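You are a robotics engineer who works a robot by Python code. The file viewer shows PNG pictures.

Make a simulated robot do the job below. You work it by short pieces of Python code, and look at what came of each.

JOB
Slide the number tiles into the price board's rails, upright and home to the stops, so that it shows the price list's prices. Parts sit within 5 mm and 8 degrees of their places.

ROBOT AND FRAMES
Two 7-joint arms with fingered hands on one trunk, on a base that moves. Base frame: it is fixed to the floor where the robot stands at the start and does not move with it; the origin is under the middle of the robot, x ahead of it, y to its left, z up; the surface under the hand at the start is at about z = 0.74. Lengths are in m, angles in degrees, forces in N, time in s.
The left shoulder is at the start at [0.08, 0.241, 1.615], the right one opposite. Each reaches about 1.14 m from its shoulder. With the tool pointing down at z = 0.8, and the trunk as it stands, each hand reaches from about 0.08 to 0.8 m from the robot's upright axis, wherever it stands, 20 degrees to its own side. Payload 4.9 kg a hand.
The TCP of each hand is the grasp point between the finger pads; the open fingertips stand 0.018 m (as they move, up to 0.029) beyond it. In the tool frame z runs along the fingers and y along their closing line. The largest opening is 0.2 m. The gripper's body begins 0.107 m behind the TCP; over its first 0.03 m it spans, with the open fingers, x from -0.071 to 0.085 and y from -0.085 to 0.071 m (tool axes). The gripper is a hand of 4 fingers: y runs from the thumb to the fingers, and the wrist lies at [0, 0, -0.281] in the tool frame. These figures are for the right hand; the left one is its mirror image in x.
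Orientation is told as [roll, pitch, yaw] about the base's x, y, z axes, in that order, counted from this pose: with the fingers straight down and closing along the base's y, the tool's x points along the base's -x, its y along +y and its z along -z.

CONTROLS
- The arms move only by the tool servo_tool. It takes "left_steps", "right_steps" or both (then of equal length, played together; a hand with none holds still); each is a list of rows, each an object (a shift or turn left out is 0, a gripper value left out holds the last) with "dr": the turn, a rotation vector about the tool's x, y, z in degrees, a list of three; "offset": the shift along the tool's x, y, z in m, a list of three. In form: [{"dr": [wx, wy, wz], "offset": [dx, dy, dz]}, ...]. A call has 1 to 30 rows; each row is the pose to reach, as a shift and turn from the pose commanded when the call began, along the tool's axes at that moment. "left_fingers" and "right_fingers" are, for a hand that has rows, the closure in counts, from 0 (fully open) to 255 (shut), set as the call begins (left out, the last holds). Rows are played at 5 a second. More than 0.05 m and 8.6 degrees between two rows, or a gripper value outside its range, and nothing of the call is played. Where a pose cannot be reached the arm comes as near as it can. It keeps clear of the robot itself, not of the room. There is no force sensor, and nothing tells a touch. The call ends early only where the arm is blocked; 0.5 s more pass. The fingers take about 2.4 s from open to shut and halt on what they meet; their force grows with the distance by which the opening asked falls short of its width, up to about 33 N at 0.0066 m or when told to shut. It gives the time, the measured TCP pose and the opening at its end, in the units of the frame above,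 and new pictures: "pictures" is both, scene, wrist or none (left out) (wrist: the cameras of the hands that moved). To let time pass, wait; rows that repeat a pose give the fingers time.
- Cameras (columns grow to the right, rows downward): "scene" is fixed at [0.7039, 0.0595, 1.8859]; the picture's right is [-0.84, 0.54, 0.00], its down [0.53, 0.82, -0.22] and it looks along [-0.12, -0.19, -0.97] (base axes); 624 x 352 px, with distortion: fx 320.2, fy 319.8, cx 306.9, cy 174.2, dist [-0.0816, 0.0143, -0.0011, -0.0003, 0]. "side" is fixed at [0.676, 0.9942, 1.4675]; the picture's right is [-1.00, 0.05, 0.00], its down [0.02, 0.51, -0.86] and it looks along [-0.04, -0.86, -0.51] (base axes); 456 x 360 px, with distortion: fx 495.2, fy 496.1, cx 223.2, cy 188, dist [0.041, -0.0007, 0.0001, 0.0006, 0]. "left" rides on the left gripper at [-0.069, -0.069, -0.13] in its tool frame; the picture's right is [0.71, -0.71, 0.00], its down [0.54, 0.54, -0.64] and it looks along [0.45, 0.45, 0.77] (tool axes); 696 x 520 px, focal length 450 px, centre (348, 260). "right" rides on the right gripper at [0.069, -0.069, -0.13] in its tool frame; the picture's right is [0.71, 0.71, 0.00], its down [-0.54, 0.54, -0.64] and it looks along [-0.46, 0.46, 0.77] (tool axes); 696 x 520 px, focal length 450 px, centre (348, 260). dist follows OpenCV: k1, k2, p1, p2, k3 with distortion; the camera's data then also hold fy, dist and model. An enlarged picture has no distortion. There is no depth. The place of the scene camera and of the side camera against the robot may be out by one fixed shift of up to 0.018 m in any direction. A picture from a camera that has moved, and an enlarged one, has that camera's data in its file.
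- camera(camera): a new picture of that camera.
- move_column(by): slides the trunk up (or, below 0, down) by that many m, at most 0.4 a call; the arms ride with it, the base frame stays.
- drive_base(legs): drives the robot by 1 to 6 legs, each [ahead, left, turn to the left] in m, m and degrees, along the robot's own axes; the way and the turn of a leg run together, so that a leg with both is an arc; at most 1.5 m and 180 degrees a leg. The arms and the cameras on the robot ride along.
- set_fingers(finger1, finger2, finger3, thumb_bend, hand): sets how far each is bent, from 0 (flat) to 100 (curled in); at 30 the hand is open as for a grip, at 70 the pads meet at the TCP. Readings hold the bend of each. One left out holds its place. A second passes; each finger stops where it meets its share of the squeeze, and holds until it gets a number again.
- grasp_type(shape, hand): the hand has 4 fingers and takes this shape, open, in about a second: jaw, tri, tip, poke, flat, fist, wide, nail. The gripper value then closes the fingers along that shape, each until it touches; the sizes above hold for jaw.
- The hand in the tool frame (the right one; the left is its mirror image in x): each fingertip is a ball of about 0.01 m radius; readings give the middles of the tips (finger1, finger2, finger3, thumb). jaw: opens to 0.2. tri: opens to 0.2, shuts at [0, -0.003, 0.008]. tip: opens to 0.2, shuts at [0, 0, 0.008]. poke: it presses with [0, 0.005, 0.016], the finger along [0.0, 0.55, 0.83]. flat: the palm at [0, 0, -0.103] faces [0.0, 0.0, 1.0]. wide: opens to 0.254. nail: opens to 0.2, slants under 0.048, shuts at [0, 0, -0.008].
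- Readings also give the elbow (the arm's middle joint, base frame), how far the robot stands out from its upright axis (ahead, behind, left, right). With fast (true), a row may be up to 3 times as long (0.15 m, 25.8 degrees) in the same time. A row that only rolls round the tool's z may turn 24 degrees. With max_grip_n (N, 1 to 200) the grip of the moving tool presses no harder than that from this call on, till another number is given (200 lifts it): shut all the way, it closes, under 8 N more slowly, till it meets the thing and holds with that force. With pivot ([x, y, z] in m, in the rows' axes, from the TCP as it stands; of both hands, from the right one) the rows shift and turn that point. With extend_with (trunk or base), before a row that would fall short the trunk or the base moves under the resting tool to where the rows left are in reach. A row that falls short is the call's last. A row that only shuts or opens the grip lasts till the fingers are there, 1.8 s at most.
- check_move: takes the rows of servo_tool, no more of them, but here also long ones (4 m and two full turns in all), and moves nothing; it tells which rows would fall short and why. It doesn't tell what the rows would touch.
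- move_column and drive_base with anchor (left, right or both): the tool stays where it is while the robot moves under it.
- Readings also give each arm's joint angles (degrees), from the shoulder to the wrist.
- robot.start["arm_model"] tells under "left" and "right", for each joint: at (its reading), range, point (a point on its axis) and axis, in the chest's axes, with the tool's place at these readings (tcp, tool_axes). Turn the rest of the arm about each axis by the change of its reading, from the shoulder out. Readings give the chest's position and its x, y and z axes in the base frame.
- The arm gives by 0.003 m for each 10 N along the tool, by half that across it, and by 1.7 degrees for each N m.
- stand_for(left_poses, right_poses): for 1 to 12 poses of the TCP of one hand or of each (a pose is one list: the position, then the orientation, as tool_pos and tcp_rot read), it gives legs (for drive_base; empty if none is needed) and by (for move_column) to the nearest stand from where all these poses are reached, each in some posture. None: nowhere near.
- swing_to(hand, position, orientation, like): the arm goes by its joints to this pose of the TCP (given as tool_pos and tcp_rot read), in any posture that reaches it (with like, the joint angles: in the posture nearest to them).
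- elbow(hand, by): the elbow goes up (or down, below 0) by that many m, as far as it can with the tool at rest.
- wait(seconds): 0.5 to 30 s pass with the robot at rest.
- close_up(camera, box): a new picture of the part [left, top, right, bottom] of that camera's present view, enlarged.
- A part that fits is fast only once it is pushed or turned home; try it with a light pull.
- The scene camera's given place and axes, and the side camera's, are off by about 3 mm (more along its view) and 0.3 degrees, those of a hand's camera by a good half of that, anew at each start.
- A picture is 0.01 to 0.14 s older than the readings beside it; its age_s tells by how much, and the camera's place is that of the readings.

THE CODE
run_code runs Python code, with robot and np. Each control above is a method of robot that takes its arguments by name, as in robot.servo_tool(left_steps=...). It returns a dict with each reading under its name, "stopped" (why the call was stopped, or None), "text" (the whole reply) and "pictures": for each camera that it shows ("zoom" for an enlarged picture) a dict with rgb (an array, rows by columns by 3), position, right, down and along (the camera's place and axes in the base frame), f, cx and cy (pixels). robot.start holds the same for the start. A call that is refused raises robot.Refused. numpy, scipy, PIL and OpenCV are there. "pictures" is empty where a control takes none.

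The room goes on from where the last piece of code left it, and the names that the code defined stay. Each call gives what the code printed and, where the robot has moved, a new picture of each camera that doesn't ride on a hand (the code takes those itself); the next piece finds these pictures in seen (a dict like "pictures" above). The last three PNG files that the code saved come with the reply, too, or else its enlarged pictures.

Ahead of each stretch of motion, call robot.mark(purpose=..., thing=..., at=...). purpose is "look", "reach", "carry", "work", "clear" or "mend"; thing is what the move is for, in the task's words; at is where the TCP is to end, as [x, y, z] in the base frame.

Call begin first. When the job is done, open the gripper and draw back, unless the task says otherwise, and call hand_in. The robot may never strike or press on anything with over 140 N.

Request:
begin()

```text
The code runs in /workdir/runs/start0.
time: 0.0
left_tool_pos: [0.5862, 0.0489, 1.0376]
left_tcp_rot: [0.1, 0.1, -0.1]
left_gripper_width: 0.2001
left_shape: jaw
left_bend: [30.0, 30.0, 30.0, 30.0]
left_fingertips: [[-0.1095, 0.0002, 0.0082], [0.0, 0.1088, 0.0082], [0.1096, 0.0, 0.0085], [-0.0002, -0.11, 0.0086]]
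left_joint angles: [-12.9, 13.5, -9.5, 100.8, 2.4, -114.0, 113.0]
left_elbow: [0.2197, 0.2049, 1.1912]
right_tool_pos: [0.4908, -0.4672, 0.9454]
right_tcp_rot: [0.0, 0.0, 0.1]
right_gripper_width: 0.1997
right_shape: jaw
right_bend: [30.0, 30.0, 30.0, 30.0]
right_fingertips: [[0.1093, -0.0004, 0.0079], [-0.0003, 0.1085, 0.0075], [-0.109, 0.0002, 0.0079], [0.0007, -0.1104, 0.0083]]
right_joint angles: [27.0, 1.8, 2.0, 102.1, 0.0, -103.8, -119.0]
right_elbow: [0.1262, -0.267, 1.1693]
trunk travel left (down, up): [-0.633, 0.207]
robot x, y, heading: [-0.0024, -0.0002, -0.1]
stands out: [0.706, 0.3, 0.333, 0.588]
chest position: [0.0052, -0.0033, 1.613]
chest axes: [[1.0, 0.0, -0.0031], [0.0, 1.0, 0.0011], [0.0031, -0.0011, 1.0]]
at 0 s; pictures: scene, side
```

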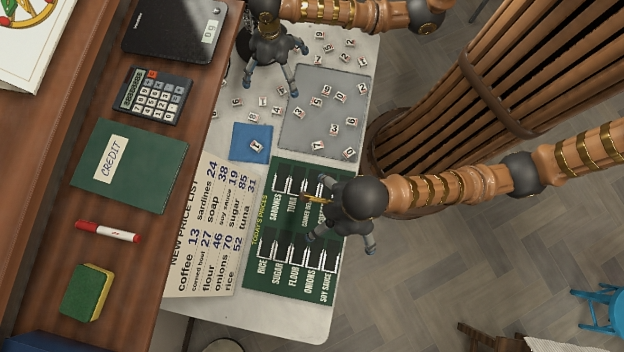

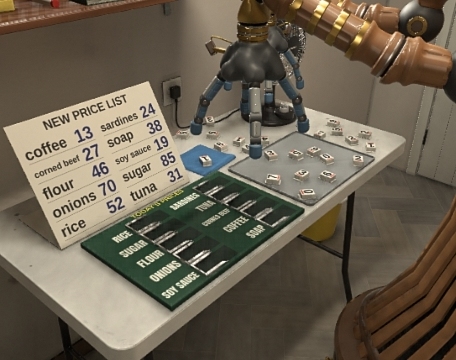

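```python
import numpy as np, cv2
from PIL import Image
def save(p,name):
    Image.fromarray(np.asarray(p['rgb']).astype(np.uint8)).save(name)
print(robot.start.keys())
for k,v in robot.start['pictures'].items():
    print(k,{a:b for a,b in v.items() if a!='rgb'})
r=robot.close_up(camera='scene',box=[220,140,370,320]); save(r['pictures']['zoom'],'a.png'); print({a:b for a,b in r['pictures']['zoom'].items() if a!='rgb'}, r['pictures']['zoom']['rgb'].shape)
r=robot.close_up(camera='side',box=[70,160,310,320]); save(r['pictures']['zoom'],'b.png')
r=robot.close_up(camera='scene',box=[200,10,390,180]); save(r['pictures']['zoom'],'c.png')
```

```text
dict_keys(['stopped', 'text', 'time', 'left_tool_pos', 'left_tcp_rot', 'left_gripper_width', 'left_shape', 'left_bend', 'left_fingertips', 'left_joint angles', 'left_elbow', 'right_tool_pos', 'right_tcp_rot', 'right_gripper_width', 'right_shape', 'right_bend', 'right_fingertips', 'right_joint angles', 'right_elbow', 'trunk travel left (down, up)', 'robot x, y, heading', 'stands out', 'chest position', 'chest axes', 'pictures', 'arm_model'])
scene {'position': array([0.7039, 0.0595, 1.8859]), 'right': array([-0.8395,  0.5434,  0.    ]), 'down': array([ 0.5297,  0.8183, -0.223 ]), 'along': array([-0.1212, -0.1872, -0.9748]), 'f': 320.2, 'cx': 306.9, 'cy': 174.2, 'fy': 319.8, 'dist': array([-0.0816,  0.0143, -0.0011, -0.0003,  0.    ]), 'model': 'radial', 'age_s': 0.037}
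right {'position': array([ 0.4211, -0.5356,  1.0738]), 'right': array([-0.7058,  0.7084,  0.0014]), 'down': array([0.5434, 0.5402, 0.6425]), 'along': array([ 0.4544,  0.4543, -0.7663]), 'f': 449.7, 'cx': 348.0, 'cy': 260.0, 'age_s': 0.018}
left {'position': array([ 0.6562, -0.0211,  1.1677]), 'right': array([-0.7069, -0.7073, -0.    ]), 'down': array([-0.5399,  0.5396,  0.646 ]), 'along': array([-0.4569,  0.4567, -0.7633]), 'f': 449.7, 'cx': 348.0, 'cy': 260.0, 'age_s': 0.034}
side {'position': array([0.676 , 0.9942, 1.4675]), 'right': array([-0.9989,  0.0474,  0.    ]), 'down': array([ 0.0244,  0.514 , -0.8575]), 'along': array([-0.0406, -0.8565, -0.5145]), 'f': 495.2, 'cx': 223.2, 'cy': 188.0, 'fy': 496.1, 'dist': array([ 0.041 , -0.0007,  0.0001,  0.0006,  0.    ]), 'model': 'radial', 'age_s': 0.042}
{'position': array([0.7039, 0.0595, 1.8859]), 'right': array([-0.8395,  0.5434,  0.    ]), 'down': array([ 0.5297,  0.8183, -0.223 ]), 'along': array([-0.1212, -0.1872, -0.9748]), 'f': 609.0, 'cx': 335.2, 'cy': 65.5, 'age_s': 0.037} (350, 624, 3)
at 0 s; pictures: a.png, b.png, c.png
```

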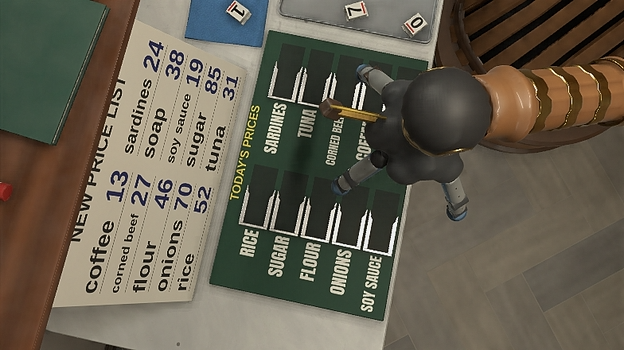

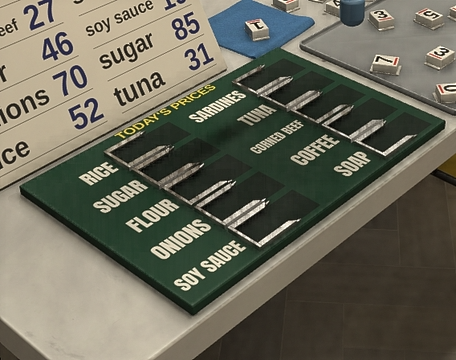

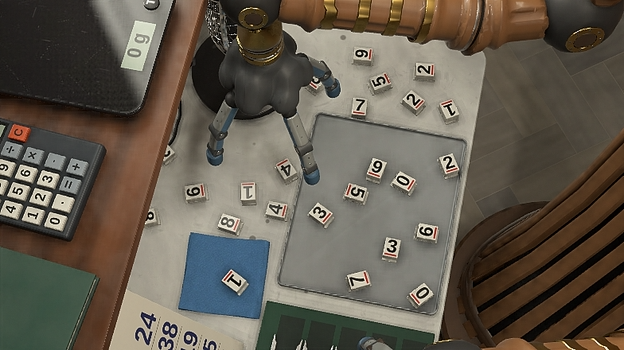

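```python
def up(p,name,s=2):
    im=Image.fromarray(np.asarray(p['rgb']).astype(np.uint8)); im=im.resize((int(im.width*s),int(im.height*s)),Image.LANCZOS); im.save(name)
L0=robot.camera(camera='left')['pictures']['left']; R0=robot.camera(camera='right')['pictures']['right']
up(L0,'a.png',1.5); up(R0,'b.png',1.5)
r=robot.close_up(camera='side',box=[150,220,240,290]); up(r['pictures']['zoom'],'c.png')
print(robot.start['arm_model'])
```

```text
{'left': {'at': [-12.85, 13.47, -9.47, 100.82, 2.36, -113.98, 113.03], 'range': [[-107.0, 107.0], [-66.0, 124.0], [-147.0, 147.0], [2.0, 147.0], [-164.0, 164.0], [-115.0, 115.0], [-172.0, 172.0]], 'point': [[0.0746, 0.2428, 0.1104], [0.075, 0.2427, 0.0001], [0.1058, 0.2356, -0.1303], [0.215, 0.2036, -0.4248], [0.3422, 0.1514, -0.4082], [0.5776, 0.0512, -0.2928], [0.578, 0.0511, -0.3628]], 'axis': [[-0.0031, 0.0011, 1.0], [-0.2224, -0.9749, 0.0004], [-0.2301, 0.0529, 0.9717], [-0.3753, -0.9261, -0.0385], [-0.8388, 0.3569, -0.4112], [-0.3912, -0.9203, -0.0009], [-0.0051, 0.0012, 1.0]], 'slides': [False, False, False, False, False, False, False], 'tcp': [0.5791, 0.0509, -0.5735], 'tool_axes': [[-1.0, 0.0, -0.0051], [0.0, 1.0, -0.0012], [0.0051, -0.0012, -1.0]]}, 'right': {'at': [26.98, 1.76, 1.98, 102.11, -0.01, -103.76, -118.96], 'range': [[-107.0, 107.0], [-66.0, 124.0], [-147.0, 147.0], [2.0, 147.0], [-164.0, 164.0], [-115.0, 115.0], [-172.0, 172.0]], 'point': [[0.0746, -0.239, 0.111], [0.075, -0.2392, 0.0006], [0.0791, -0.2412, -0.1334], [0.1248, -0.2659, -0.4449], [0.2458, -0.3328, -0.453], [0.4839, -0.4648, -0.3848], [0.4843, -0.4649, -0.4548]], 'axis': [[0.0031, -0.0011, -1.0], [-0.4537, -0.8912, -0.0004], [0.0305, -0.0151, -0.9994], [-0.4842, -0.8749, -0.0016], [0.8485, -0.47, 0.2429], [-0.4843, -0.8749, -0.0014], [0.0053, -0.0014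, -1.0]], 'slides': [False, False, False, False, False, False, False], 'tcp': [0.4854, -0.4652, -0.6655], 'tool_axes': [[-1.0, 0.0, -0.0053], [0.0, 1.0, -0.0014], [0.0053, -0.0014, -1.0]]}}
at 0 s; pictures: a.png, b.png, c.png
```

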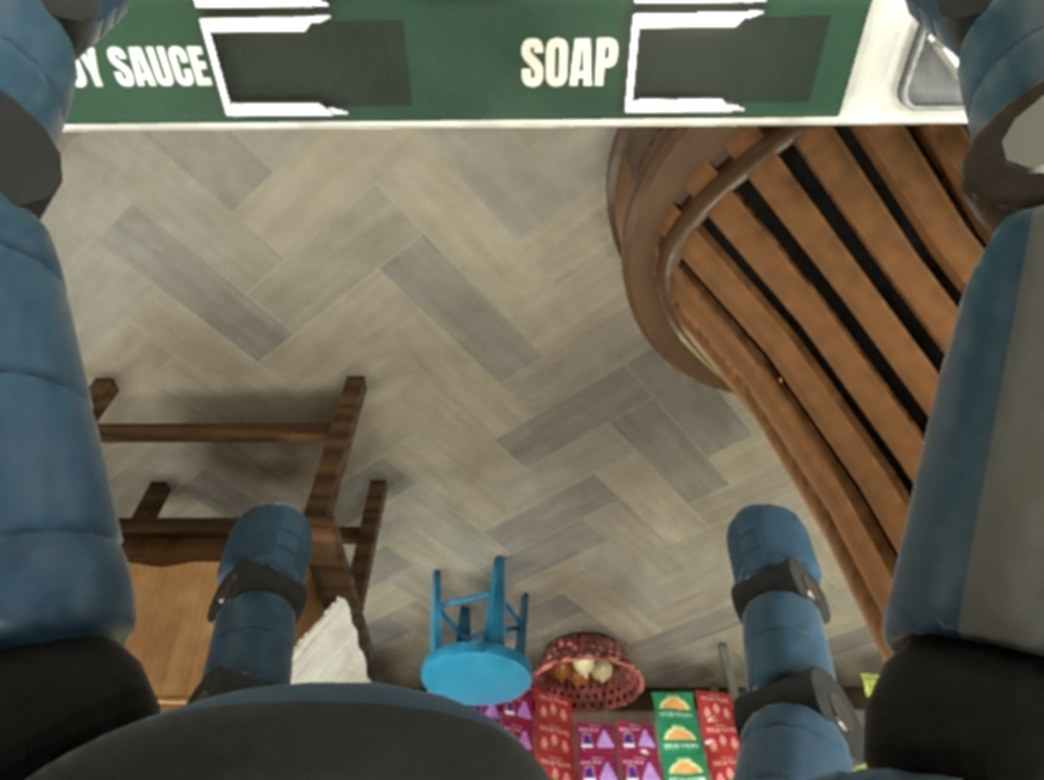

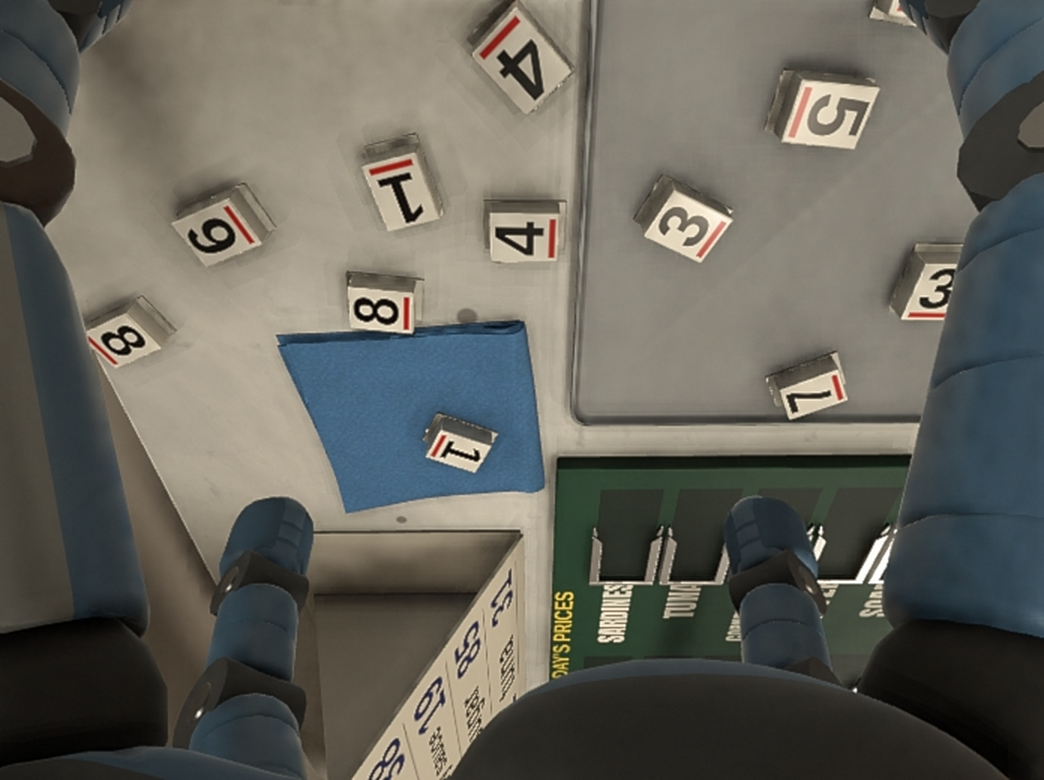

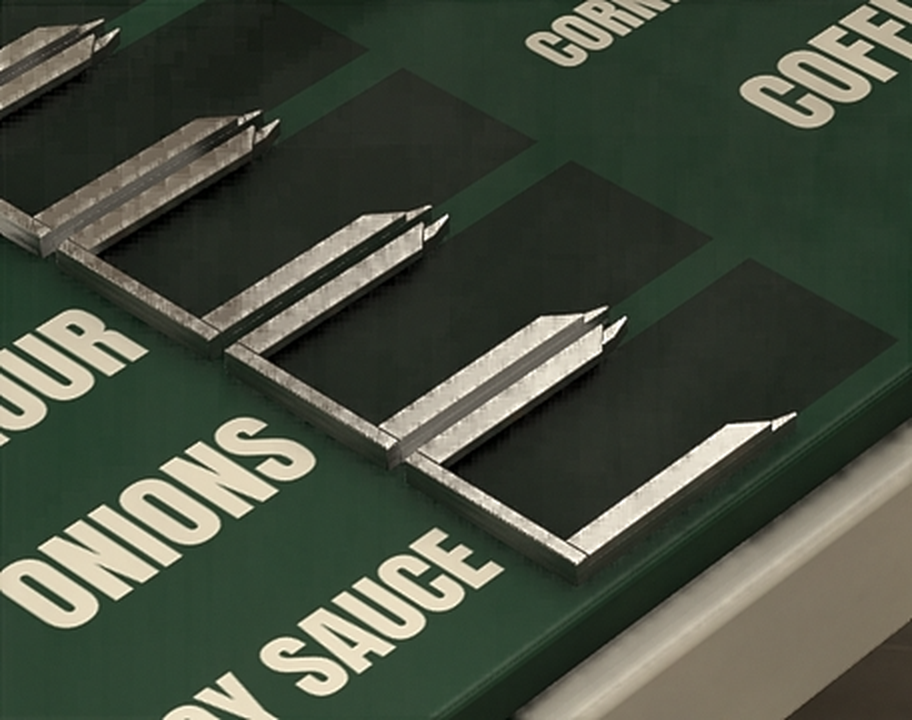

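```python
Z=[]
for i,b in enumerate([[225,75,400,230],[370,290,600,400],[490,20,640,130]]):
    r=robot.close_up(camera='right',box=b); up(r['pictures']['zoom'],'abc'[i]+'.png',1.5); Z.append(r['pictures']['zoom'])
```

```text
at 0 s; pictures: a.png, b.png, c.png
```

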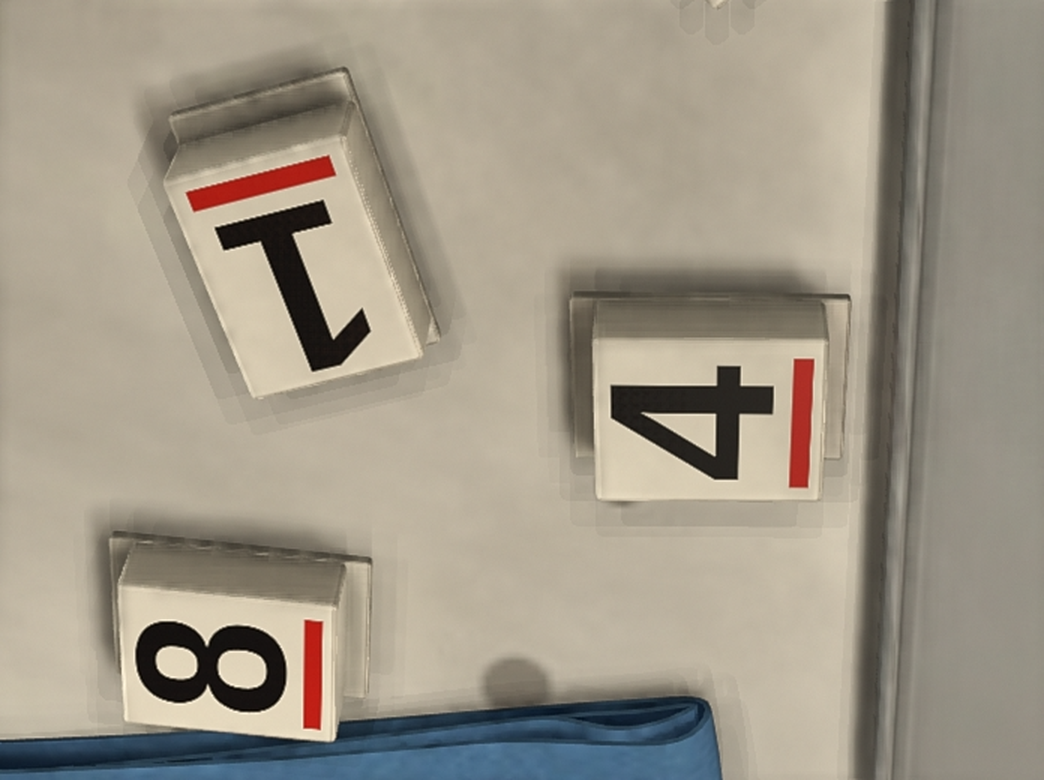

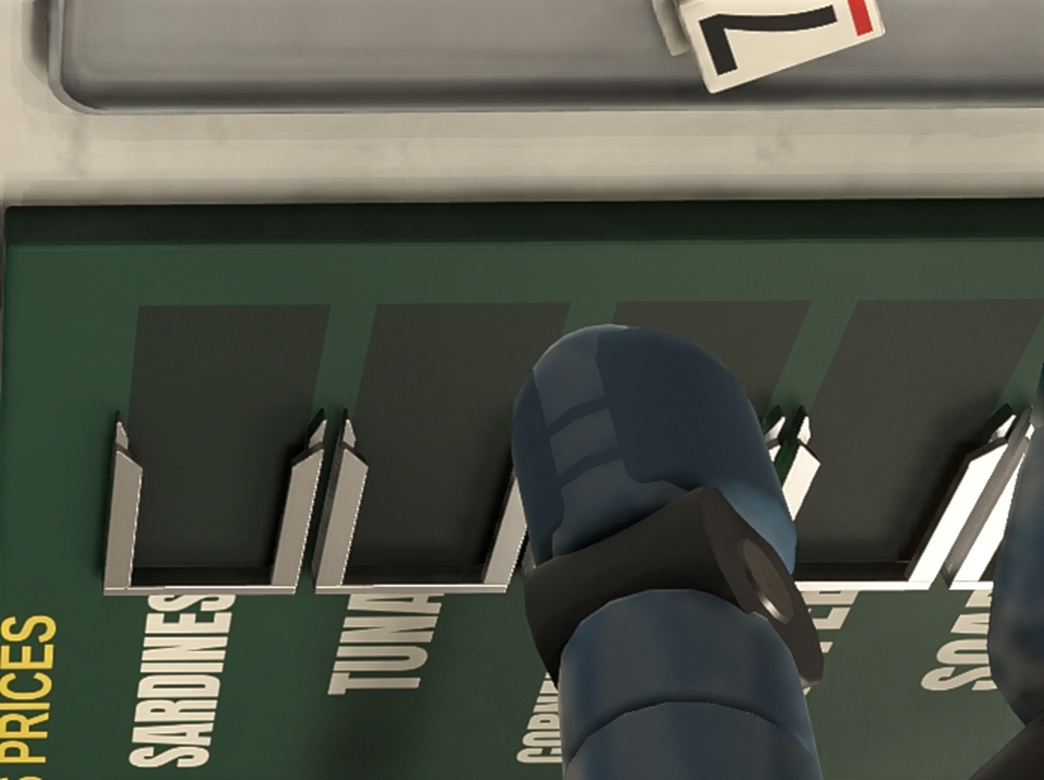

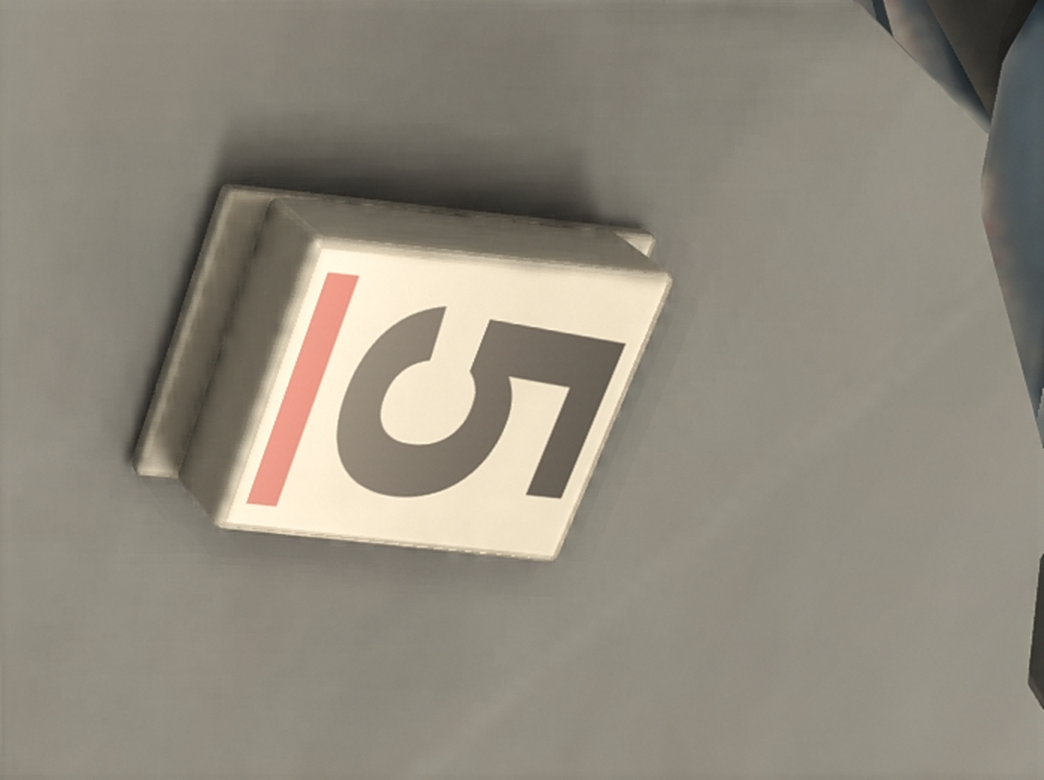

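```python
def ray(p,u,v):
    fy=p.get('fy',p['f'])
    x=(u-p['cx'])/p['f']; y=(v-p['cy'])/fy
    if p.get('dist') is not None:
        K=np.array([[p['f'],0,p['cx']],[0,fy,p['cy']],[0,0,1.]])
        x,y=cv2.undistortPoints(np.array([[[u,v]]],float),K,np.array(p['dist'],float))[0,0]
    d=np.array(p['along'])+x*np.array(p['right'])+y*np.array(p['down'])
    return np.array(p['position'],float), d/np.linalg.norm(d)
def onz(p,u,v,z):
    o,d=ray(p,u,v); return o+d*(z-o[2])/d[2]
def proj(p,P):
    P=np.asarray(P,float); q=P-np.array(p['position'])
    Zc=q@np.array(p['along']); x=q@np.array(p['right'])/Zc; y=q@np.array(p['down'])/Zc
    if p.get('dist') is not None:
        k1,k2,p1,p2,k3=p['dist']; r2=x*x+y*y; s=1+k1*r2+k2*r2*r2+k3*r2**3
        x,y=x*s+2*p1*x*y+p2*(r2+2*x*x), y*s+p1*(r2+2*y*y)+2*p2*x*y
    return np.stack([p['cx']+p['f']*x, p['cy']+p.get('fy',p['f'])*y],-1)
def tri(obs):
    A=np.zeros((3,3)); b=np.zeros(3); R=[]
    for p,u,v in obs:
        o,d=ray(p,u,v); M=np.eye(3)-np.outer(d,d); A+=M; b+=M@o; R.append((o,M))
    X=np.linalg.solve(A,b); return X,[round(float(np.linalg.norm(M@(X-o))),4) for o,M in R]
def ortho(ps,c,ex,w,h,z,res=0.0005):
    # top view centred at c; picture right = ex (unit xy), picture up = ex turned left
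    ex=np.array([ex[0],ex[1],0.]); ey=np.array([-ex[1],ex[0],0.])
    W=int(round(w/res)); H=int(round(h/res))
    uu,vv=np.meshgrid(np.arange(W),np.arange(H))
    P=np.array([c[0],c[1],z])+((uu-W/2)*res)[...,None]*ex-((vv-H/2)*res)[...,None]*ey
    out=np.zeros((H,W,3),np.uint8); best=np.full((H,W),-1e9)
    if isinstance(ps,dict): ps=[ps]
    for p in ps:
        uv=proj(p,P).astype(np.float32); im=np.asarray(p['rgb']).astype(np.uint8)
        m=np.minimum(np.minimum(uv[...,0],im.shape[1]-1-uv[...,0]),np.minimum(uv[...,1],im.shape[0]-1-uv[...,1]))
        m[((P-np.array(p['position']))@np.array(p['along']))<=0]=-1
        r=cv2.remap(im,uv[...,0],uv[...,1],cv2.INTER_CUBIC)
        s=(m>0)&(m>best); out[s]=r[s]; best[s]=m[s]
    return out
def zoom(cam,box): return robot.close_up(camera=cam,box=[int(round(b)) for b in box])['pictures']['zoom']
SC=[zoom('scene',[x,y,x+104,y+58]) for x in (190,285) for y in range(0,300,48)]
print([(round(p['f']),p['rgb'].shape) for p in SC])
SD=[zoom('side',[x,y,x+76,y+60]) for x in range(80,400,64) for y in range(105,300,50)]
Image.fromarray(ortho(SC,(0.58,-0.2),(0,-1),1.0,0.8,0.755,0.0008)).save('a.png')
Image.fromarray(ortho(SD,(0.58,-0.2),(0,-1),1.0,0.8,0.755,0.0008)).save('b.png')
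Image.fromarray(ortho([R0,L0],(0.58,-0.2),(0,-1),1.0,0.8,0.755,0.0008)).save('c.png')
```

```text
[(1788, (350, 624, 3)), (1850, (350, 624, 3)), (1888, (350, 624, 3)), (1896, (350, 624, 3)), (1887, (350, 624, 3)), (1842, (350, 624, 3)), (1776, (350, 624, 3)), (1815, (350, 624, 3)), (1870, (350, 624, 3)), (1905, (350, 624, 3)), (1910, (350, 624, 3)), (1901, (350, 624, 3)), (1861, (350, 624, 3)), (1804, (350, 624, 3))]
at 0 s; pictures: a.png, b.png, c.png
```

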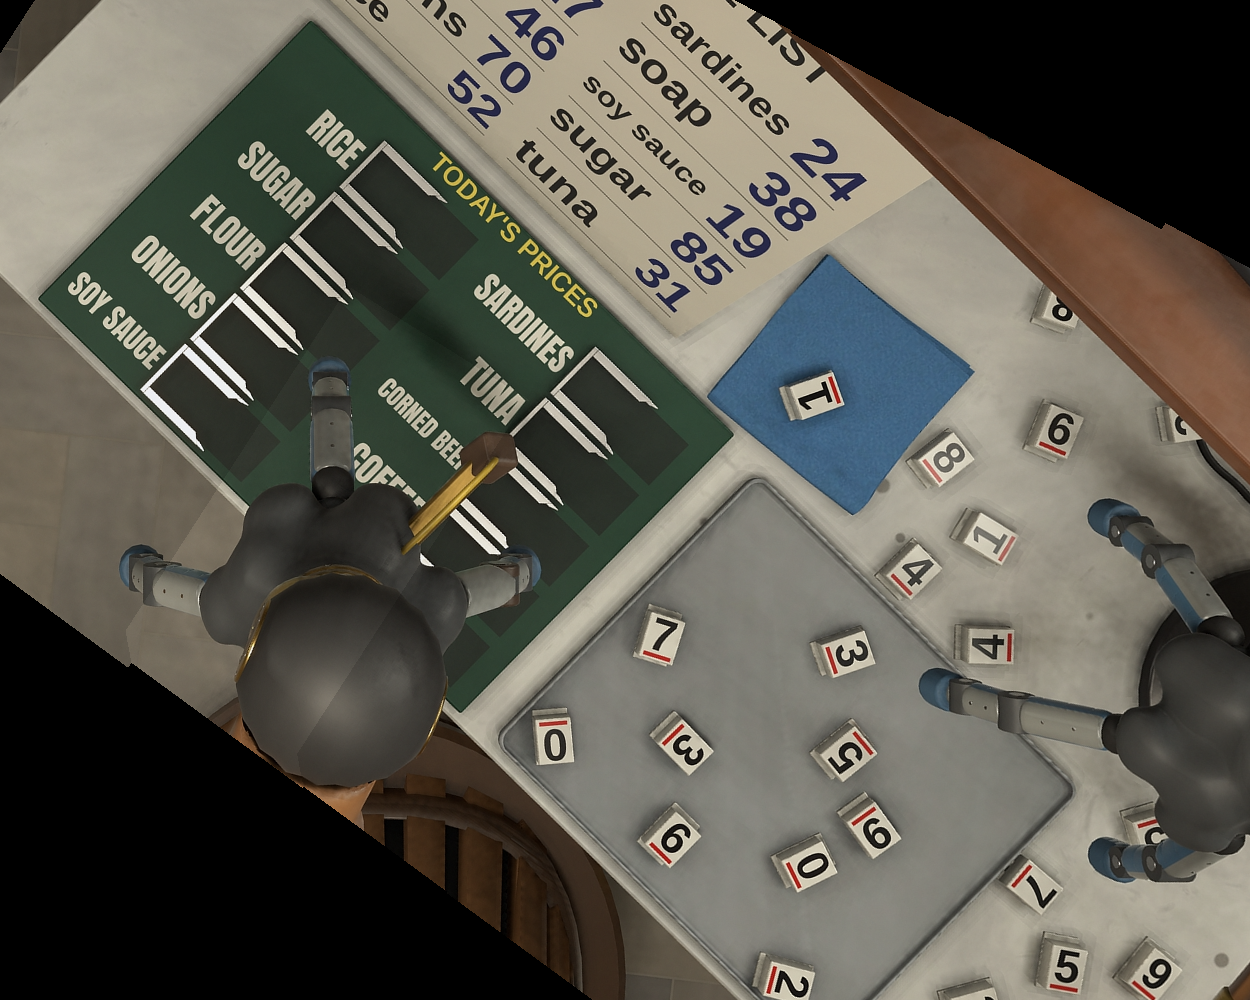

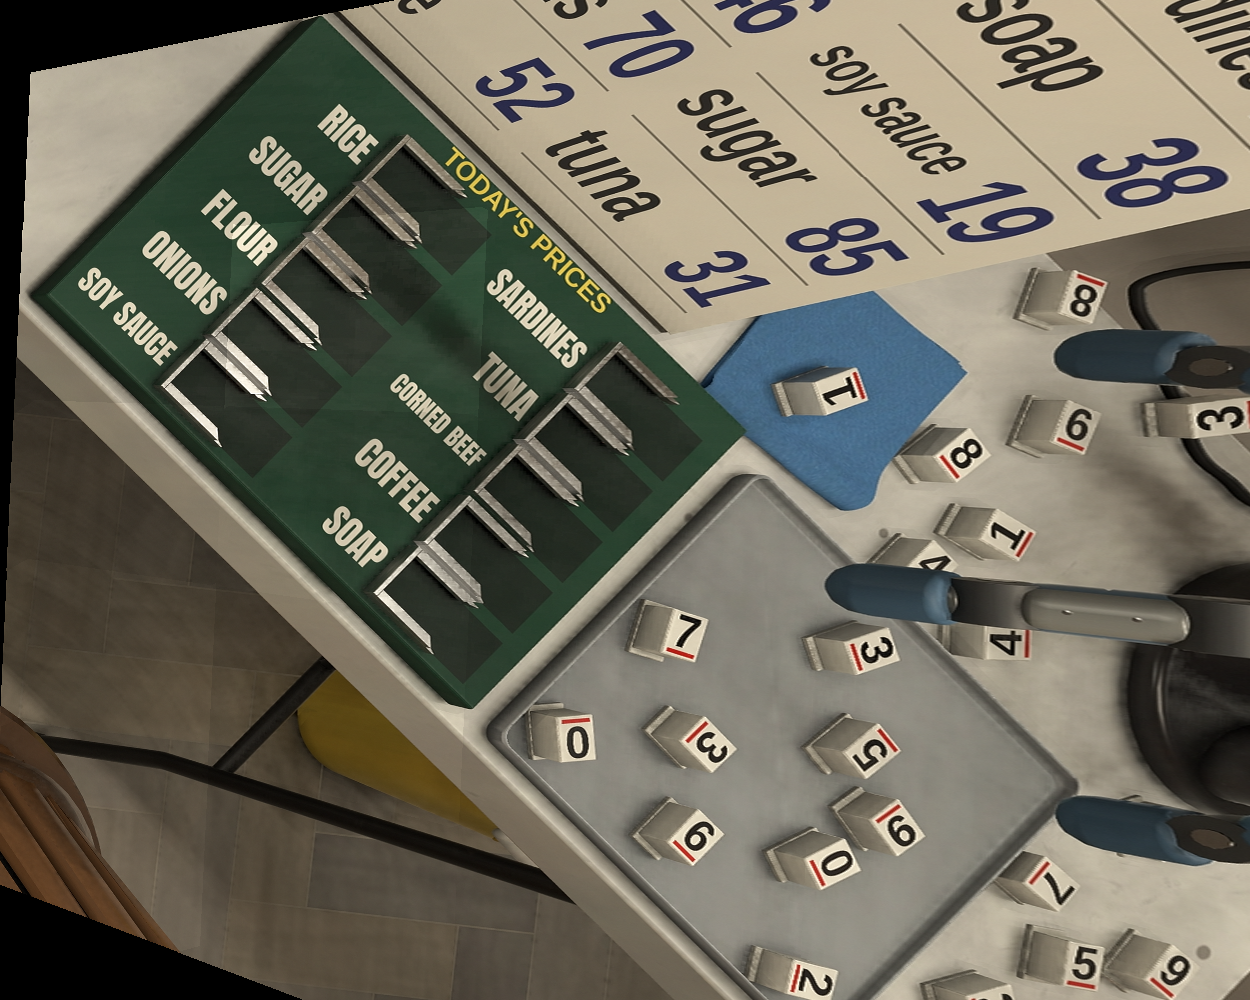

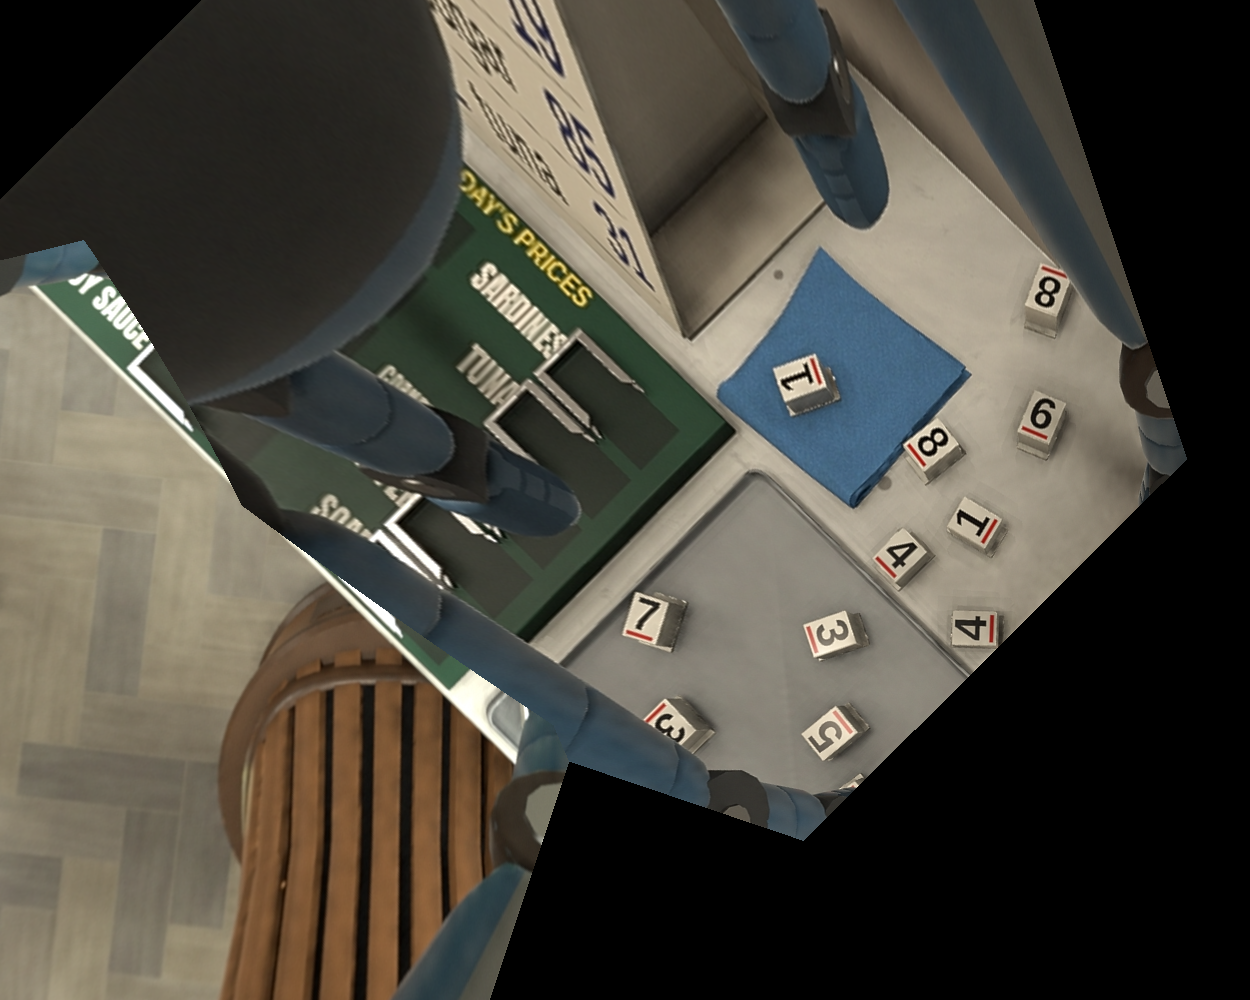

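```python
SC+= [zoom('scene',[x,0,x+104,58]) for x in (240,)]
U0=np.array([-0.7071,-0.7071])
Image.fromarray(ortho(SC,(0.44,-0.42),U0,0.64,0.62,0.76,0.0005)).save('a.png')
SD2=[zoom('side',[x,y,x+76,y+60]) for x in range(150,380,60) for y in range(70,200,45)]
Image.fromarray(ortho(SD2,(0.44,-0.42),U0,0.64,0.62,0.76,0.0005)).save('b.png')
up(zoom('side',[150,0,400,190]),'c.png',2.5)
```

```text
at 0 s; pictures: a.png, b.png, c.png
```

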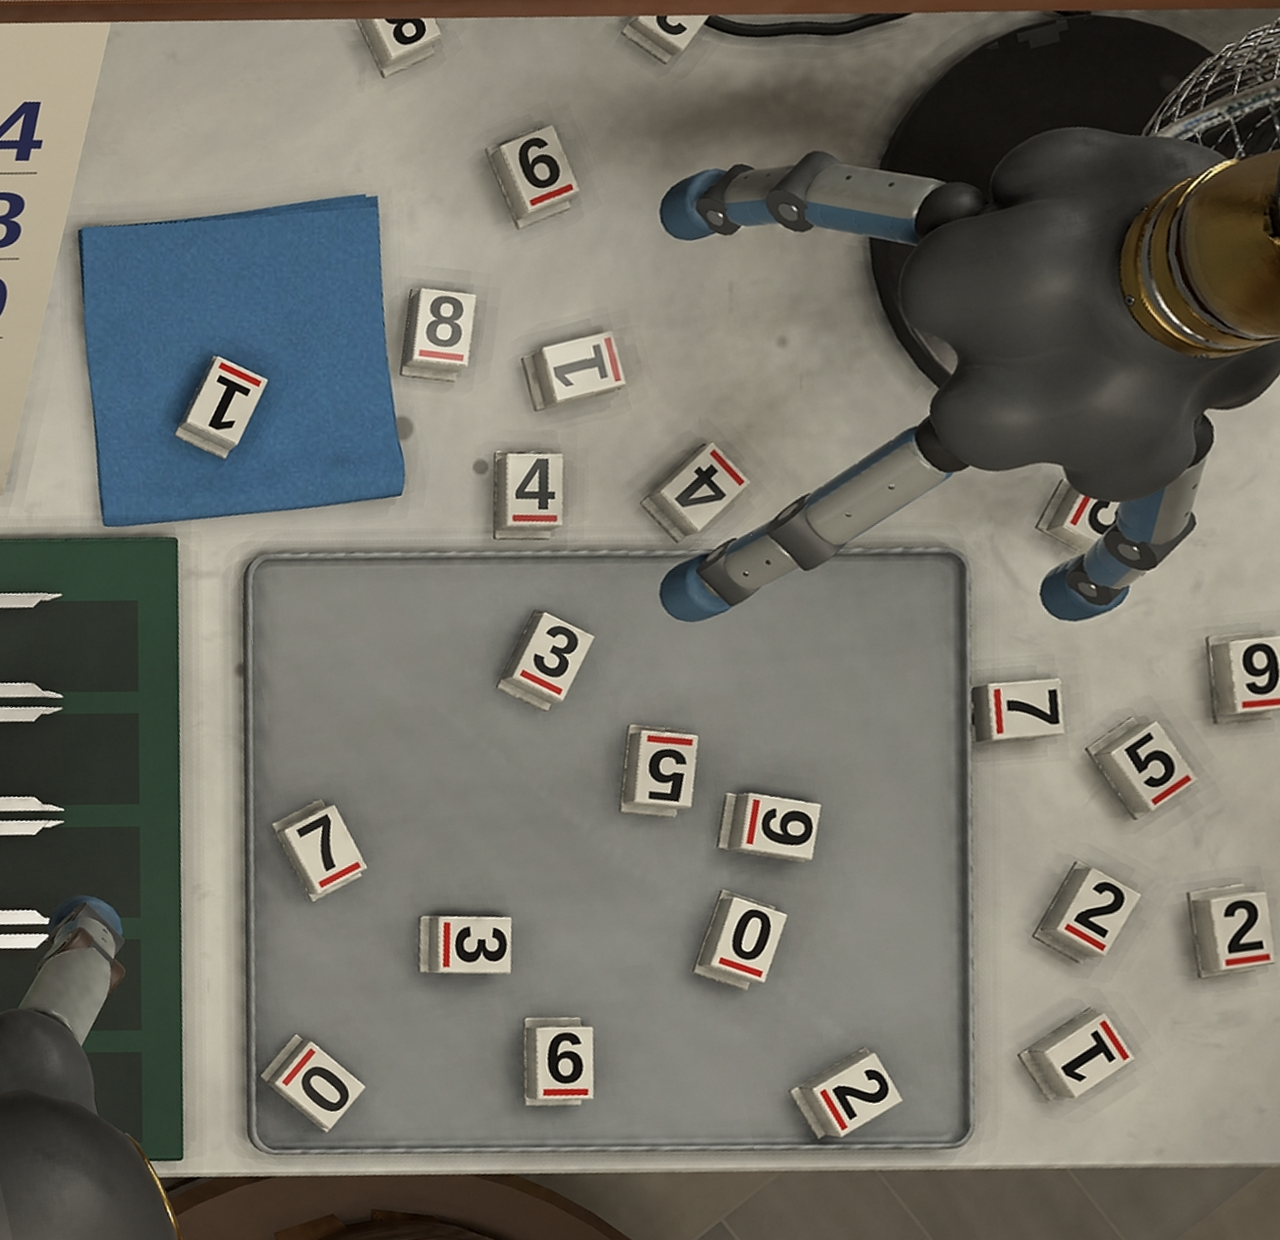

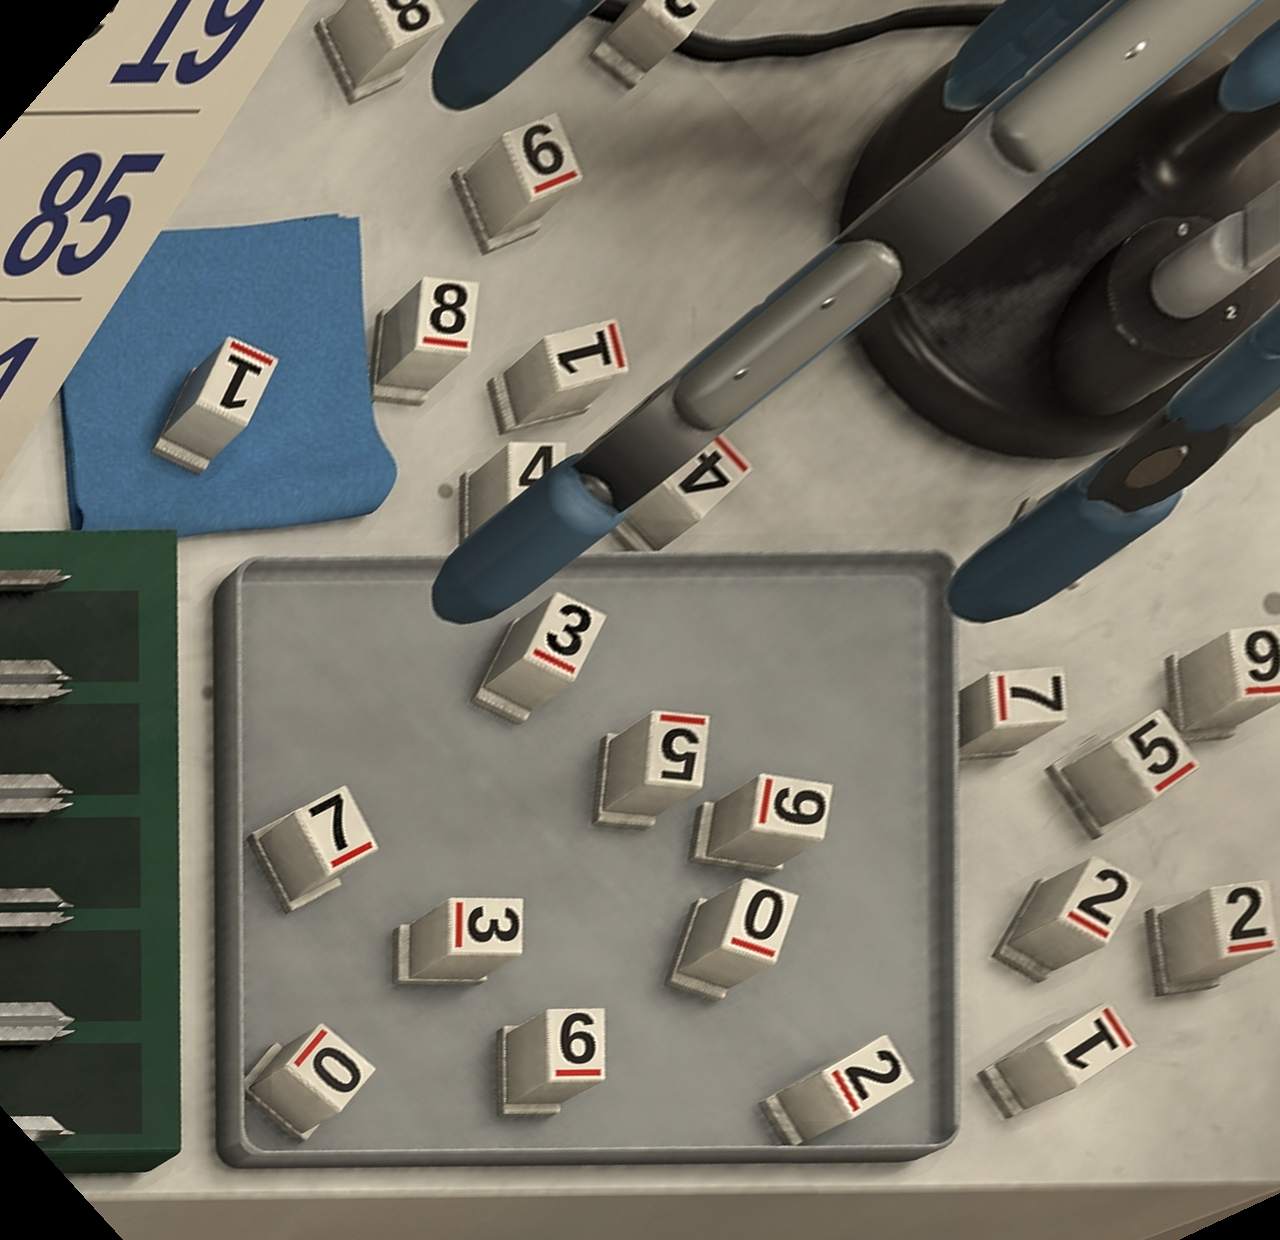

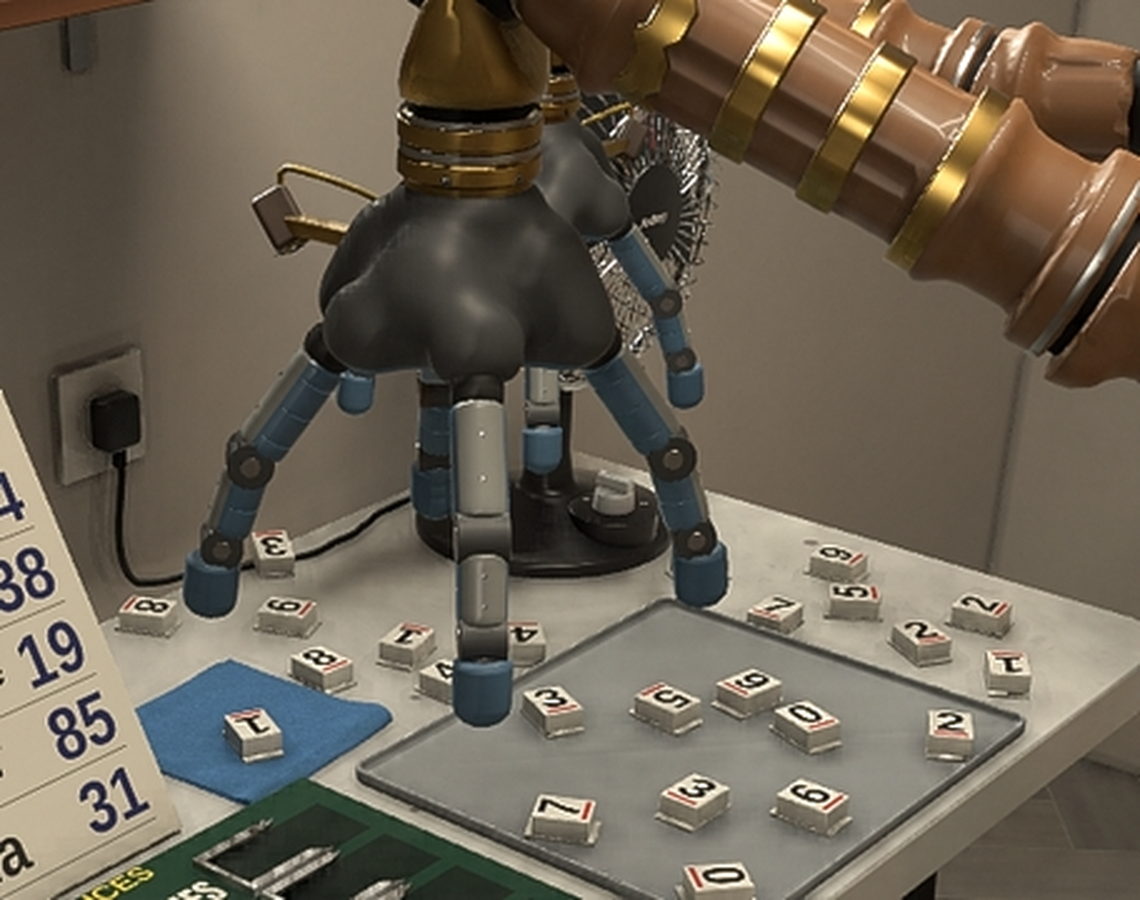

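```python
def redblobs(p,minA=15):
    im=np.asarray(p['rgb']).astype(float)
    r,g,b=im[...,0],im[...,1],im[...,2]
    m=((r-g)>45)&((r-b)>45)&(np.abs(g-b)<0.22*r)&(r>1.35*g)
    n,lab,st,c=cv2.connectedComponentsWithStats(m.astype(np.uint8))
    out=[]
    for i in range(1,n):
        x,y,w,h,a=st[i]
        if a<minA or x<3 or y<3 or x+w>im.shape[1]-3 or y+h>im.shape[0]-3: continue
        out.append((c[i],a,np.argwhere(lab==i)[:,::-1]))
    return out
RZ=[zoom('right',[x,y,x+174,y+130]) for x in range(40,560,120) for y in range(0,330,90)]
def bars(ps,z):
    res=[]
    for p in ps:
        for c,a,pts in redblobs(p):
            P=np.array([onz(p,u,v,z) for u,v in pts[::max(1,len(pts)//150)]])
            C=onz(p,c[0],c[1],z); w,V=np.linalg.eigh(np.cov((P[:,:2]-C[:2]).T))
            L,Wd=np.sqrt(12*w[1]),np.sqrt(12*max(w[0],0))
            if 0.017<L<0.03 and Wd<0.006: res.append(dict(p=p,uv=c,C=C,L=L,W=Wd))
    return res
bs=bars(SC,0.76); bd=bars(SD2,0.76); br=bars(RZ,0.76)
print(len(bs),len(bd),len(br))
def near(l,C,d=0.016):
    l=sorted(l,key=lambda b:np.linalg.norm(b['C']-C)); return l[0] if np.linalg.norm(l[0]['C']-C)<d else None
done=[]; BAR=[]
for b in bs:
    if any(np.linalg.norm(b['C']-c)<0.008 for c in done): continue
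    done.append(b['C']); d=near(bd,b['C']); r=near(br,b['C'])
    BAR.append((b,d,r)); s=f"{np.round(b['C'][:2],4)} L{b['L']:.4f} W{b['W']:.4f}"
    for nm,o in (('sc-sd',(b,d)),('sc-r',(b,r)),('sd-r',(d,r))):
        if all(x is not None for x in o):
            X,e=tri([(x['p'],*x['uv']) for x in o]); s+=f" | {nm} {np.round(X,4)} {e[0]}"
    print(s)
```

```text
26 29 18
[ 0.4632 -0.5046] L0.0221 W0.0034 | sc-sd [ 0.466  -0.5022  0.7646] 0.0017
[ 0.542  -0.5024] L0.0214 W0.0029 | sc-sd [ 0.5446 -0.5001  0.7644] 0.0019 | sc-r [ 0.545  -0.4936  0.7784] 0.0005 | sd-r [ 0.5483 -0.4923  0.7684] 0.0013
[ 0.6218 -0.5389] L0.0222 W0.0034 | sc-sd [ 0.6239 -0.5367  0.764 ] 0.0017 | sc-r [ 0.622  -0.5291  0.7753] 0.0018 | sd-r [ 0.6257 -0.5276  0.7679] 0.0002
[ 0.5136 -0.4187] L0.0221 W0.0033 | sc-r [ 0.5181 -0.4143  0.7736] 0.0026
[ 0.6042 -0.4432] L0.0220 W0.0029 | sc-sd [ 0.6062 -0.4413  0.7641] 0.0016 | sc-r [ 0.6055 -0.438   0.7721] 0.0002 | sd-r [ 0.6085 -0.4363  0.7667] 0.0005
[ 0.6687 -0.3653] L0.0225 W0.0035 | sc-sd [ 0.6704 -0.3623  0.7677] 0.0015 | sc-r [ 0.6693 -0.3612  0.7715] 0.0004 | sd-r [ 0.6719 -0.3599  0.7689] 0.0
[ 0.19   -0.6116] L0.0221 W0.0036 | sc-sd [ 0.1943 -0.6088  0.7643] 0.0022
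[ 0.1053 -0.5146] L0.0223 W0.0035 | sc-sd [ 0.1102 -0.5121  0.7647] 0.0021
[ 0.1921 -0.5479] L0.0221 W0.0037 | sc-sd [ 0.1964 -0.5454  0.7644] 0.0021
[ 0.1709 -0.4652] L0.0226 W0.0035 | sc-sd [ 0.1751 -0.4631  0.7644] 0.0019
[ 0.124  -0.4391] L0.0226 W0.0036 | sc-sd [ 0.1283 -0.4371  0.7644] 0.0019
[ 0.2812 -0.5144] L0.0224 W0.0036 | sc-sd [ 0.2851 -0.5119  0.7646] 0.002
[ 0.1987 -0.3153] L0.0222 W0.0036 | sc-sd [ 0.2045 -0.3126  0.7681] 0.002
[ 0.329  -0.3887] L0.0225 W0.0036 | sc-sd [ 0.3337 -0.3854  0.7681] 0.0019
[ 0.282  -0.3328] L0.0222 W0.0035 | sc-sd [ 0.2871 -0.3299  0.7681] 0.002
[ 0.387  -0.3881] L0.0223 W0.0035 | sc-sd [ 0.3913 -0.3849  0.7681] 0.0019
[ 0.4532 -0.363 ] L0.0222 W0.0034 | sc-sd [ 0.457  -0.3598  0.7683] 0.0019
[ 0.2997 -0.2267] L0.0225 W0.0035 | sc-sd [ 0.3045 -0.2247  0.7683] 0.0018
[ 0.3938 -0.2367] L0.0222 W0.0036 | sc-sd [ 0.3979 -0.2346  0.7682] 0.0018
[ 0.4564 -0.2237] L0.0224 W0.0035 | sc-sd [ 0.46   -0.2217  0.768 ] 0.0018
[ 0.4028 -0.1413] L0.0224 W0.0034 | sc-sd [ 0.4068 -0.1399  0.768 ] 0.0017
at 0 s; pictures: 076_zoom.png, 077_zoom.png, 078_zoom.png
```

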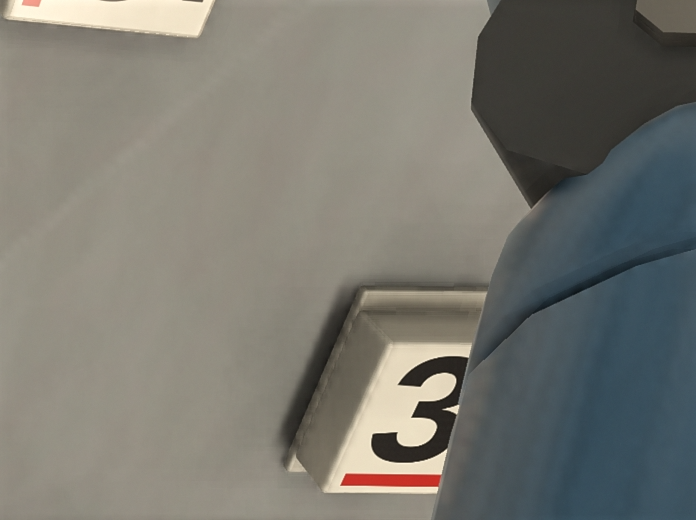

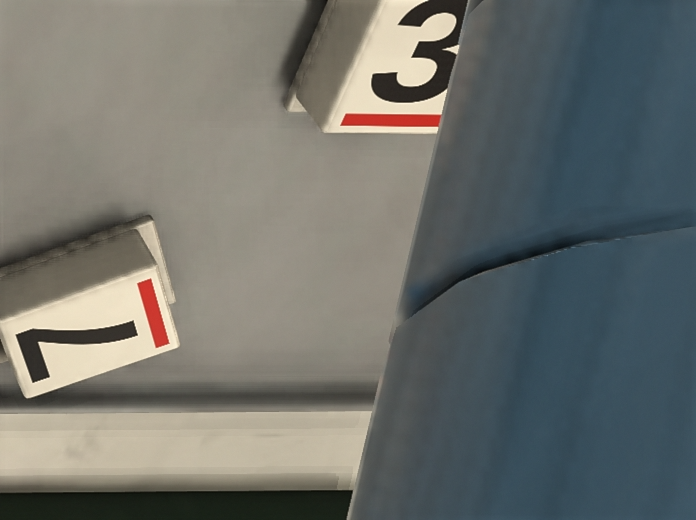

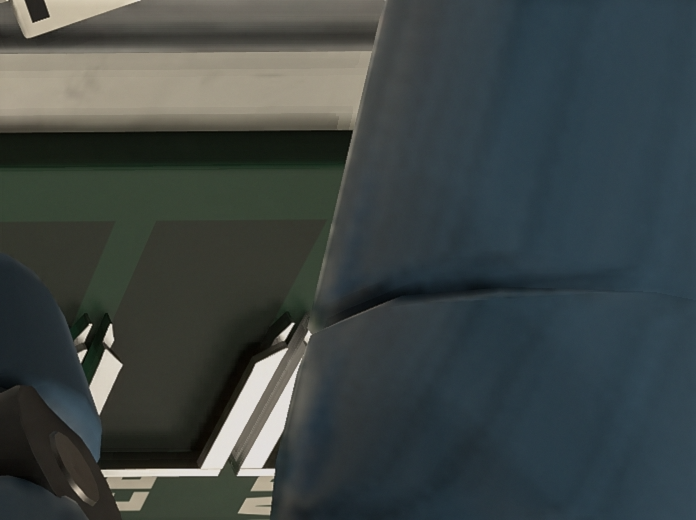

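```python
LZ=[zoom('left',[x,0,x+116,87]) for x in range(40,600,80)]
S2=np.sqrt(.5)
def uv2xy(u,v): return np.array([(-u+v)*S2,(-u-v)*S2])
def xy2uv(p): return np.array([-(p[0]+p[1])*S2,(p[0]-p[1])*S2])
Image.fromarray(ortho(SC,uv2xy(-0.48,0.49),U0,0.52,0.34,0.76,0.0004)).save('a.png')
Image.fromarray(ortho(SD,uv2xy(-0.48,0.49),U0,0.52,0.34,0.76,0.0004)).save('b.png')
Image.fromarray(ortho(LZ+RZ,uv2xy(-0.48,0.49),U0,0.52,0.34,0.76,0.0004)).save('c.png')
```

```text
at 0 s; pictures: a.png, b.png, c.png
```

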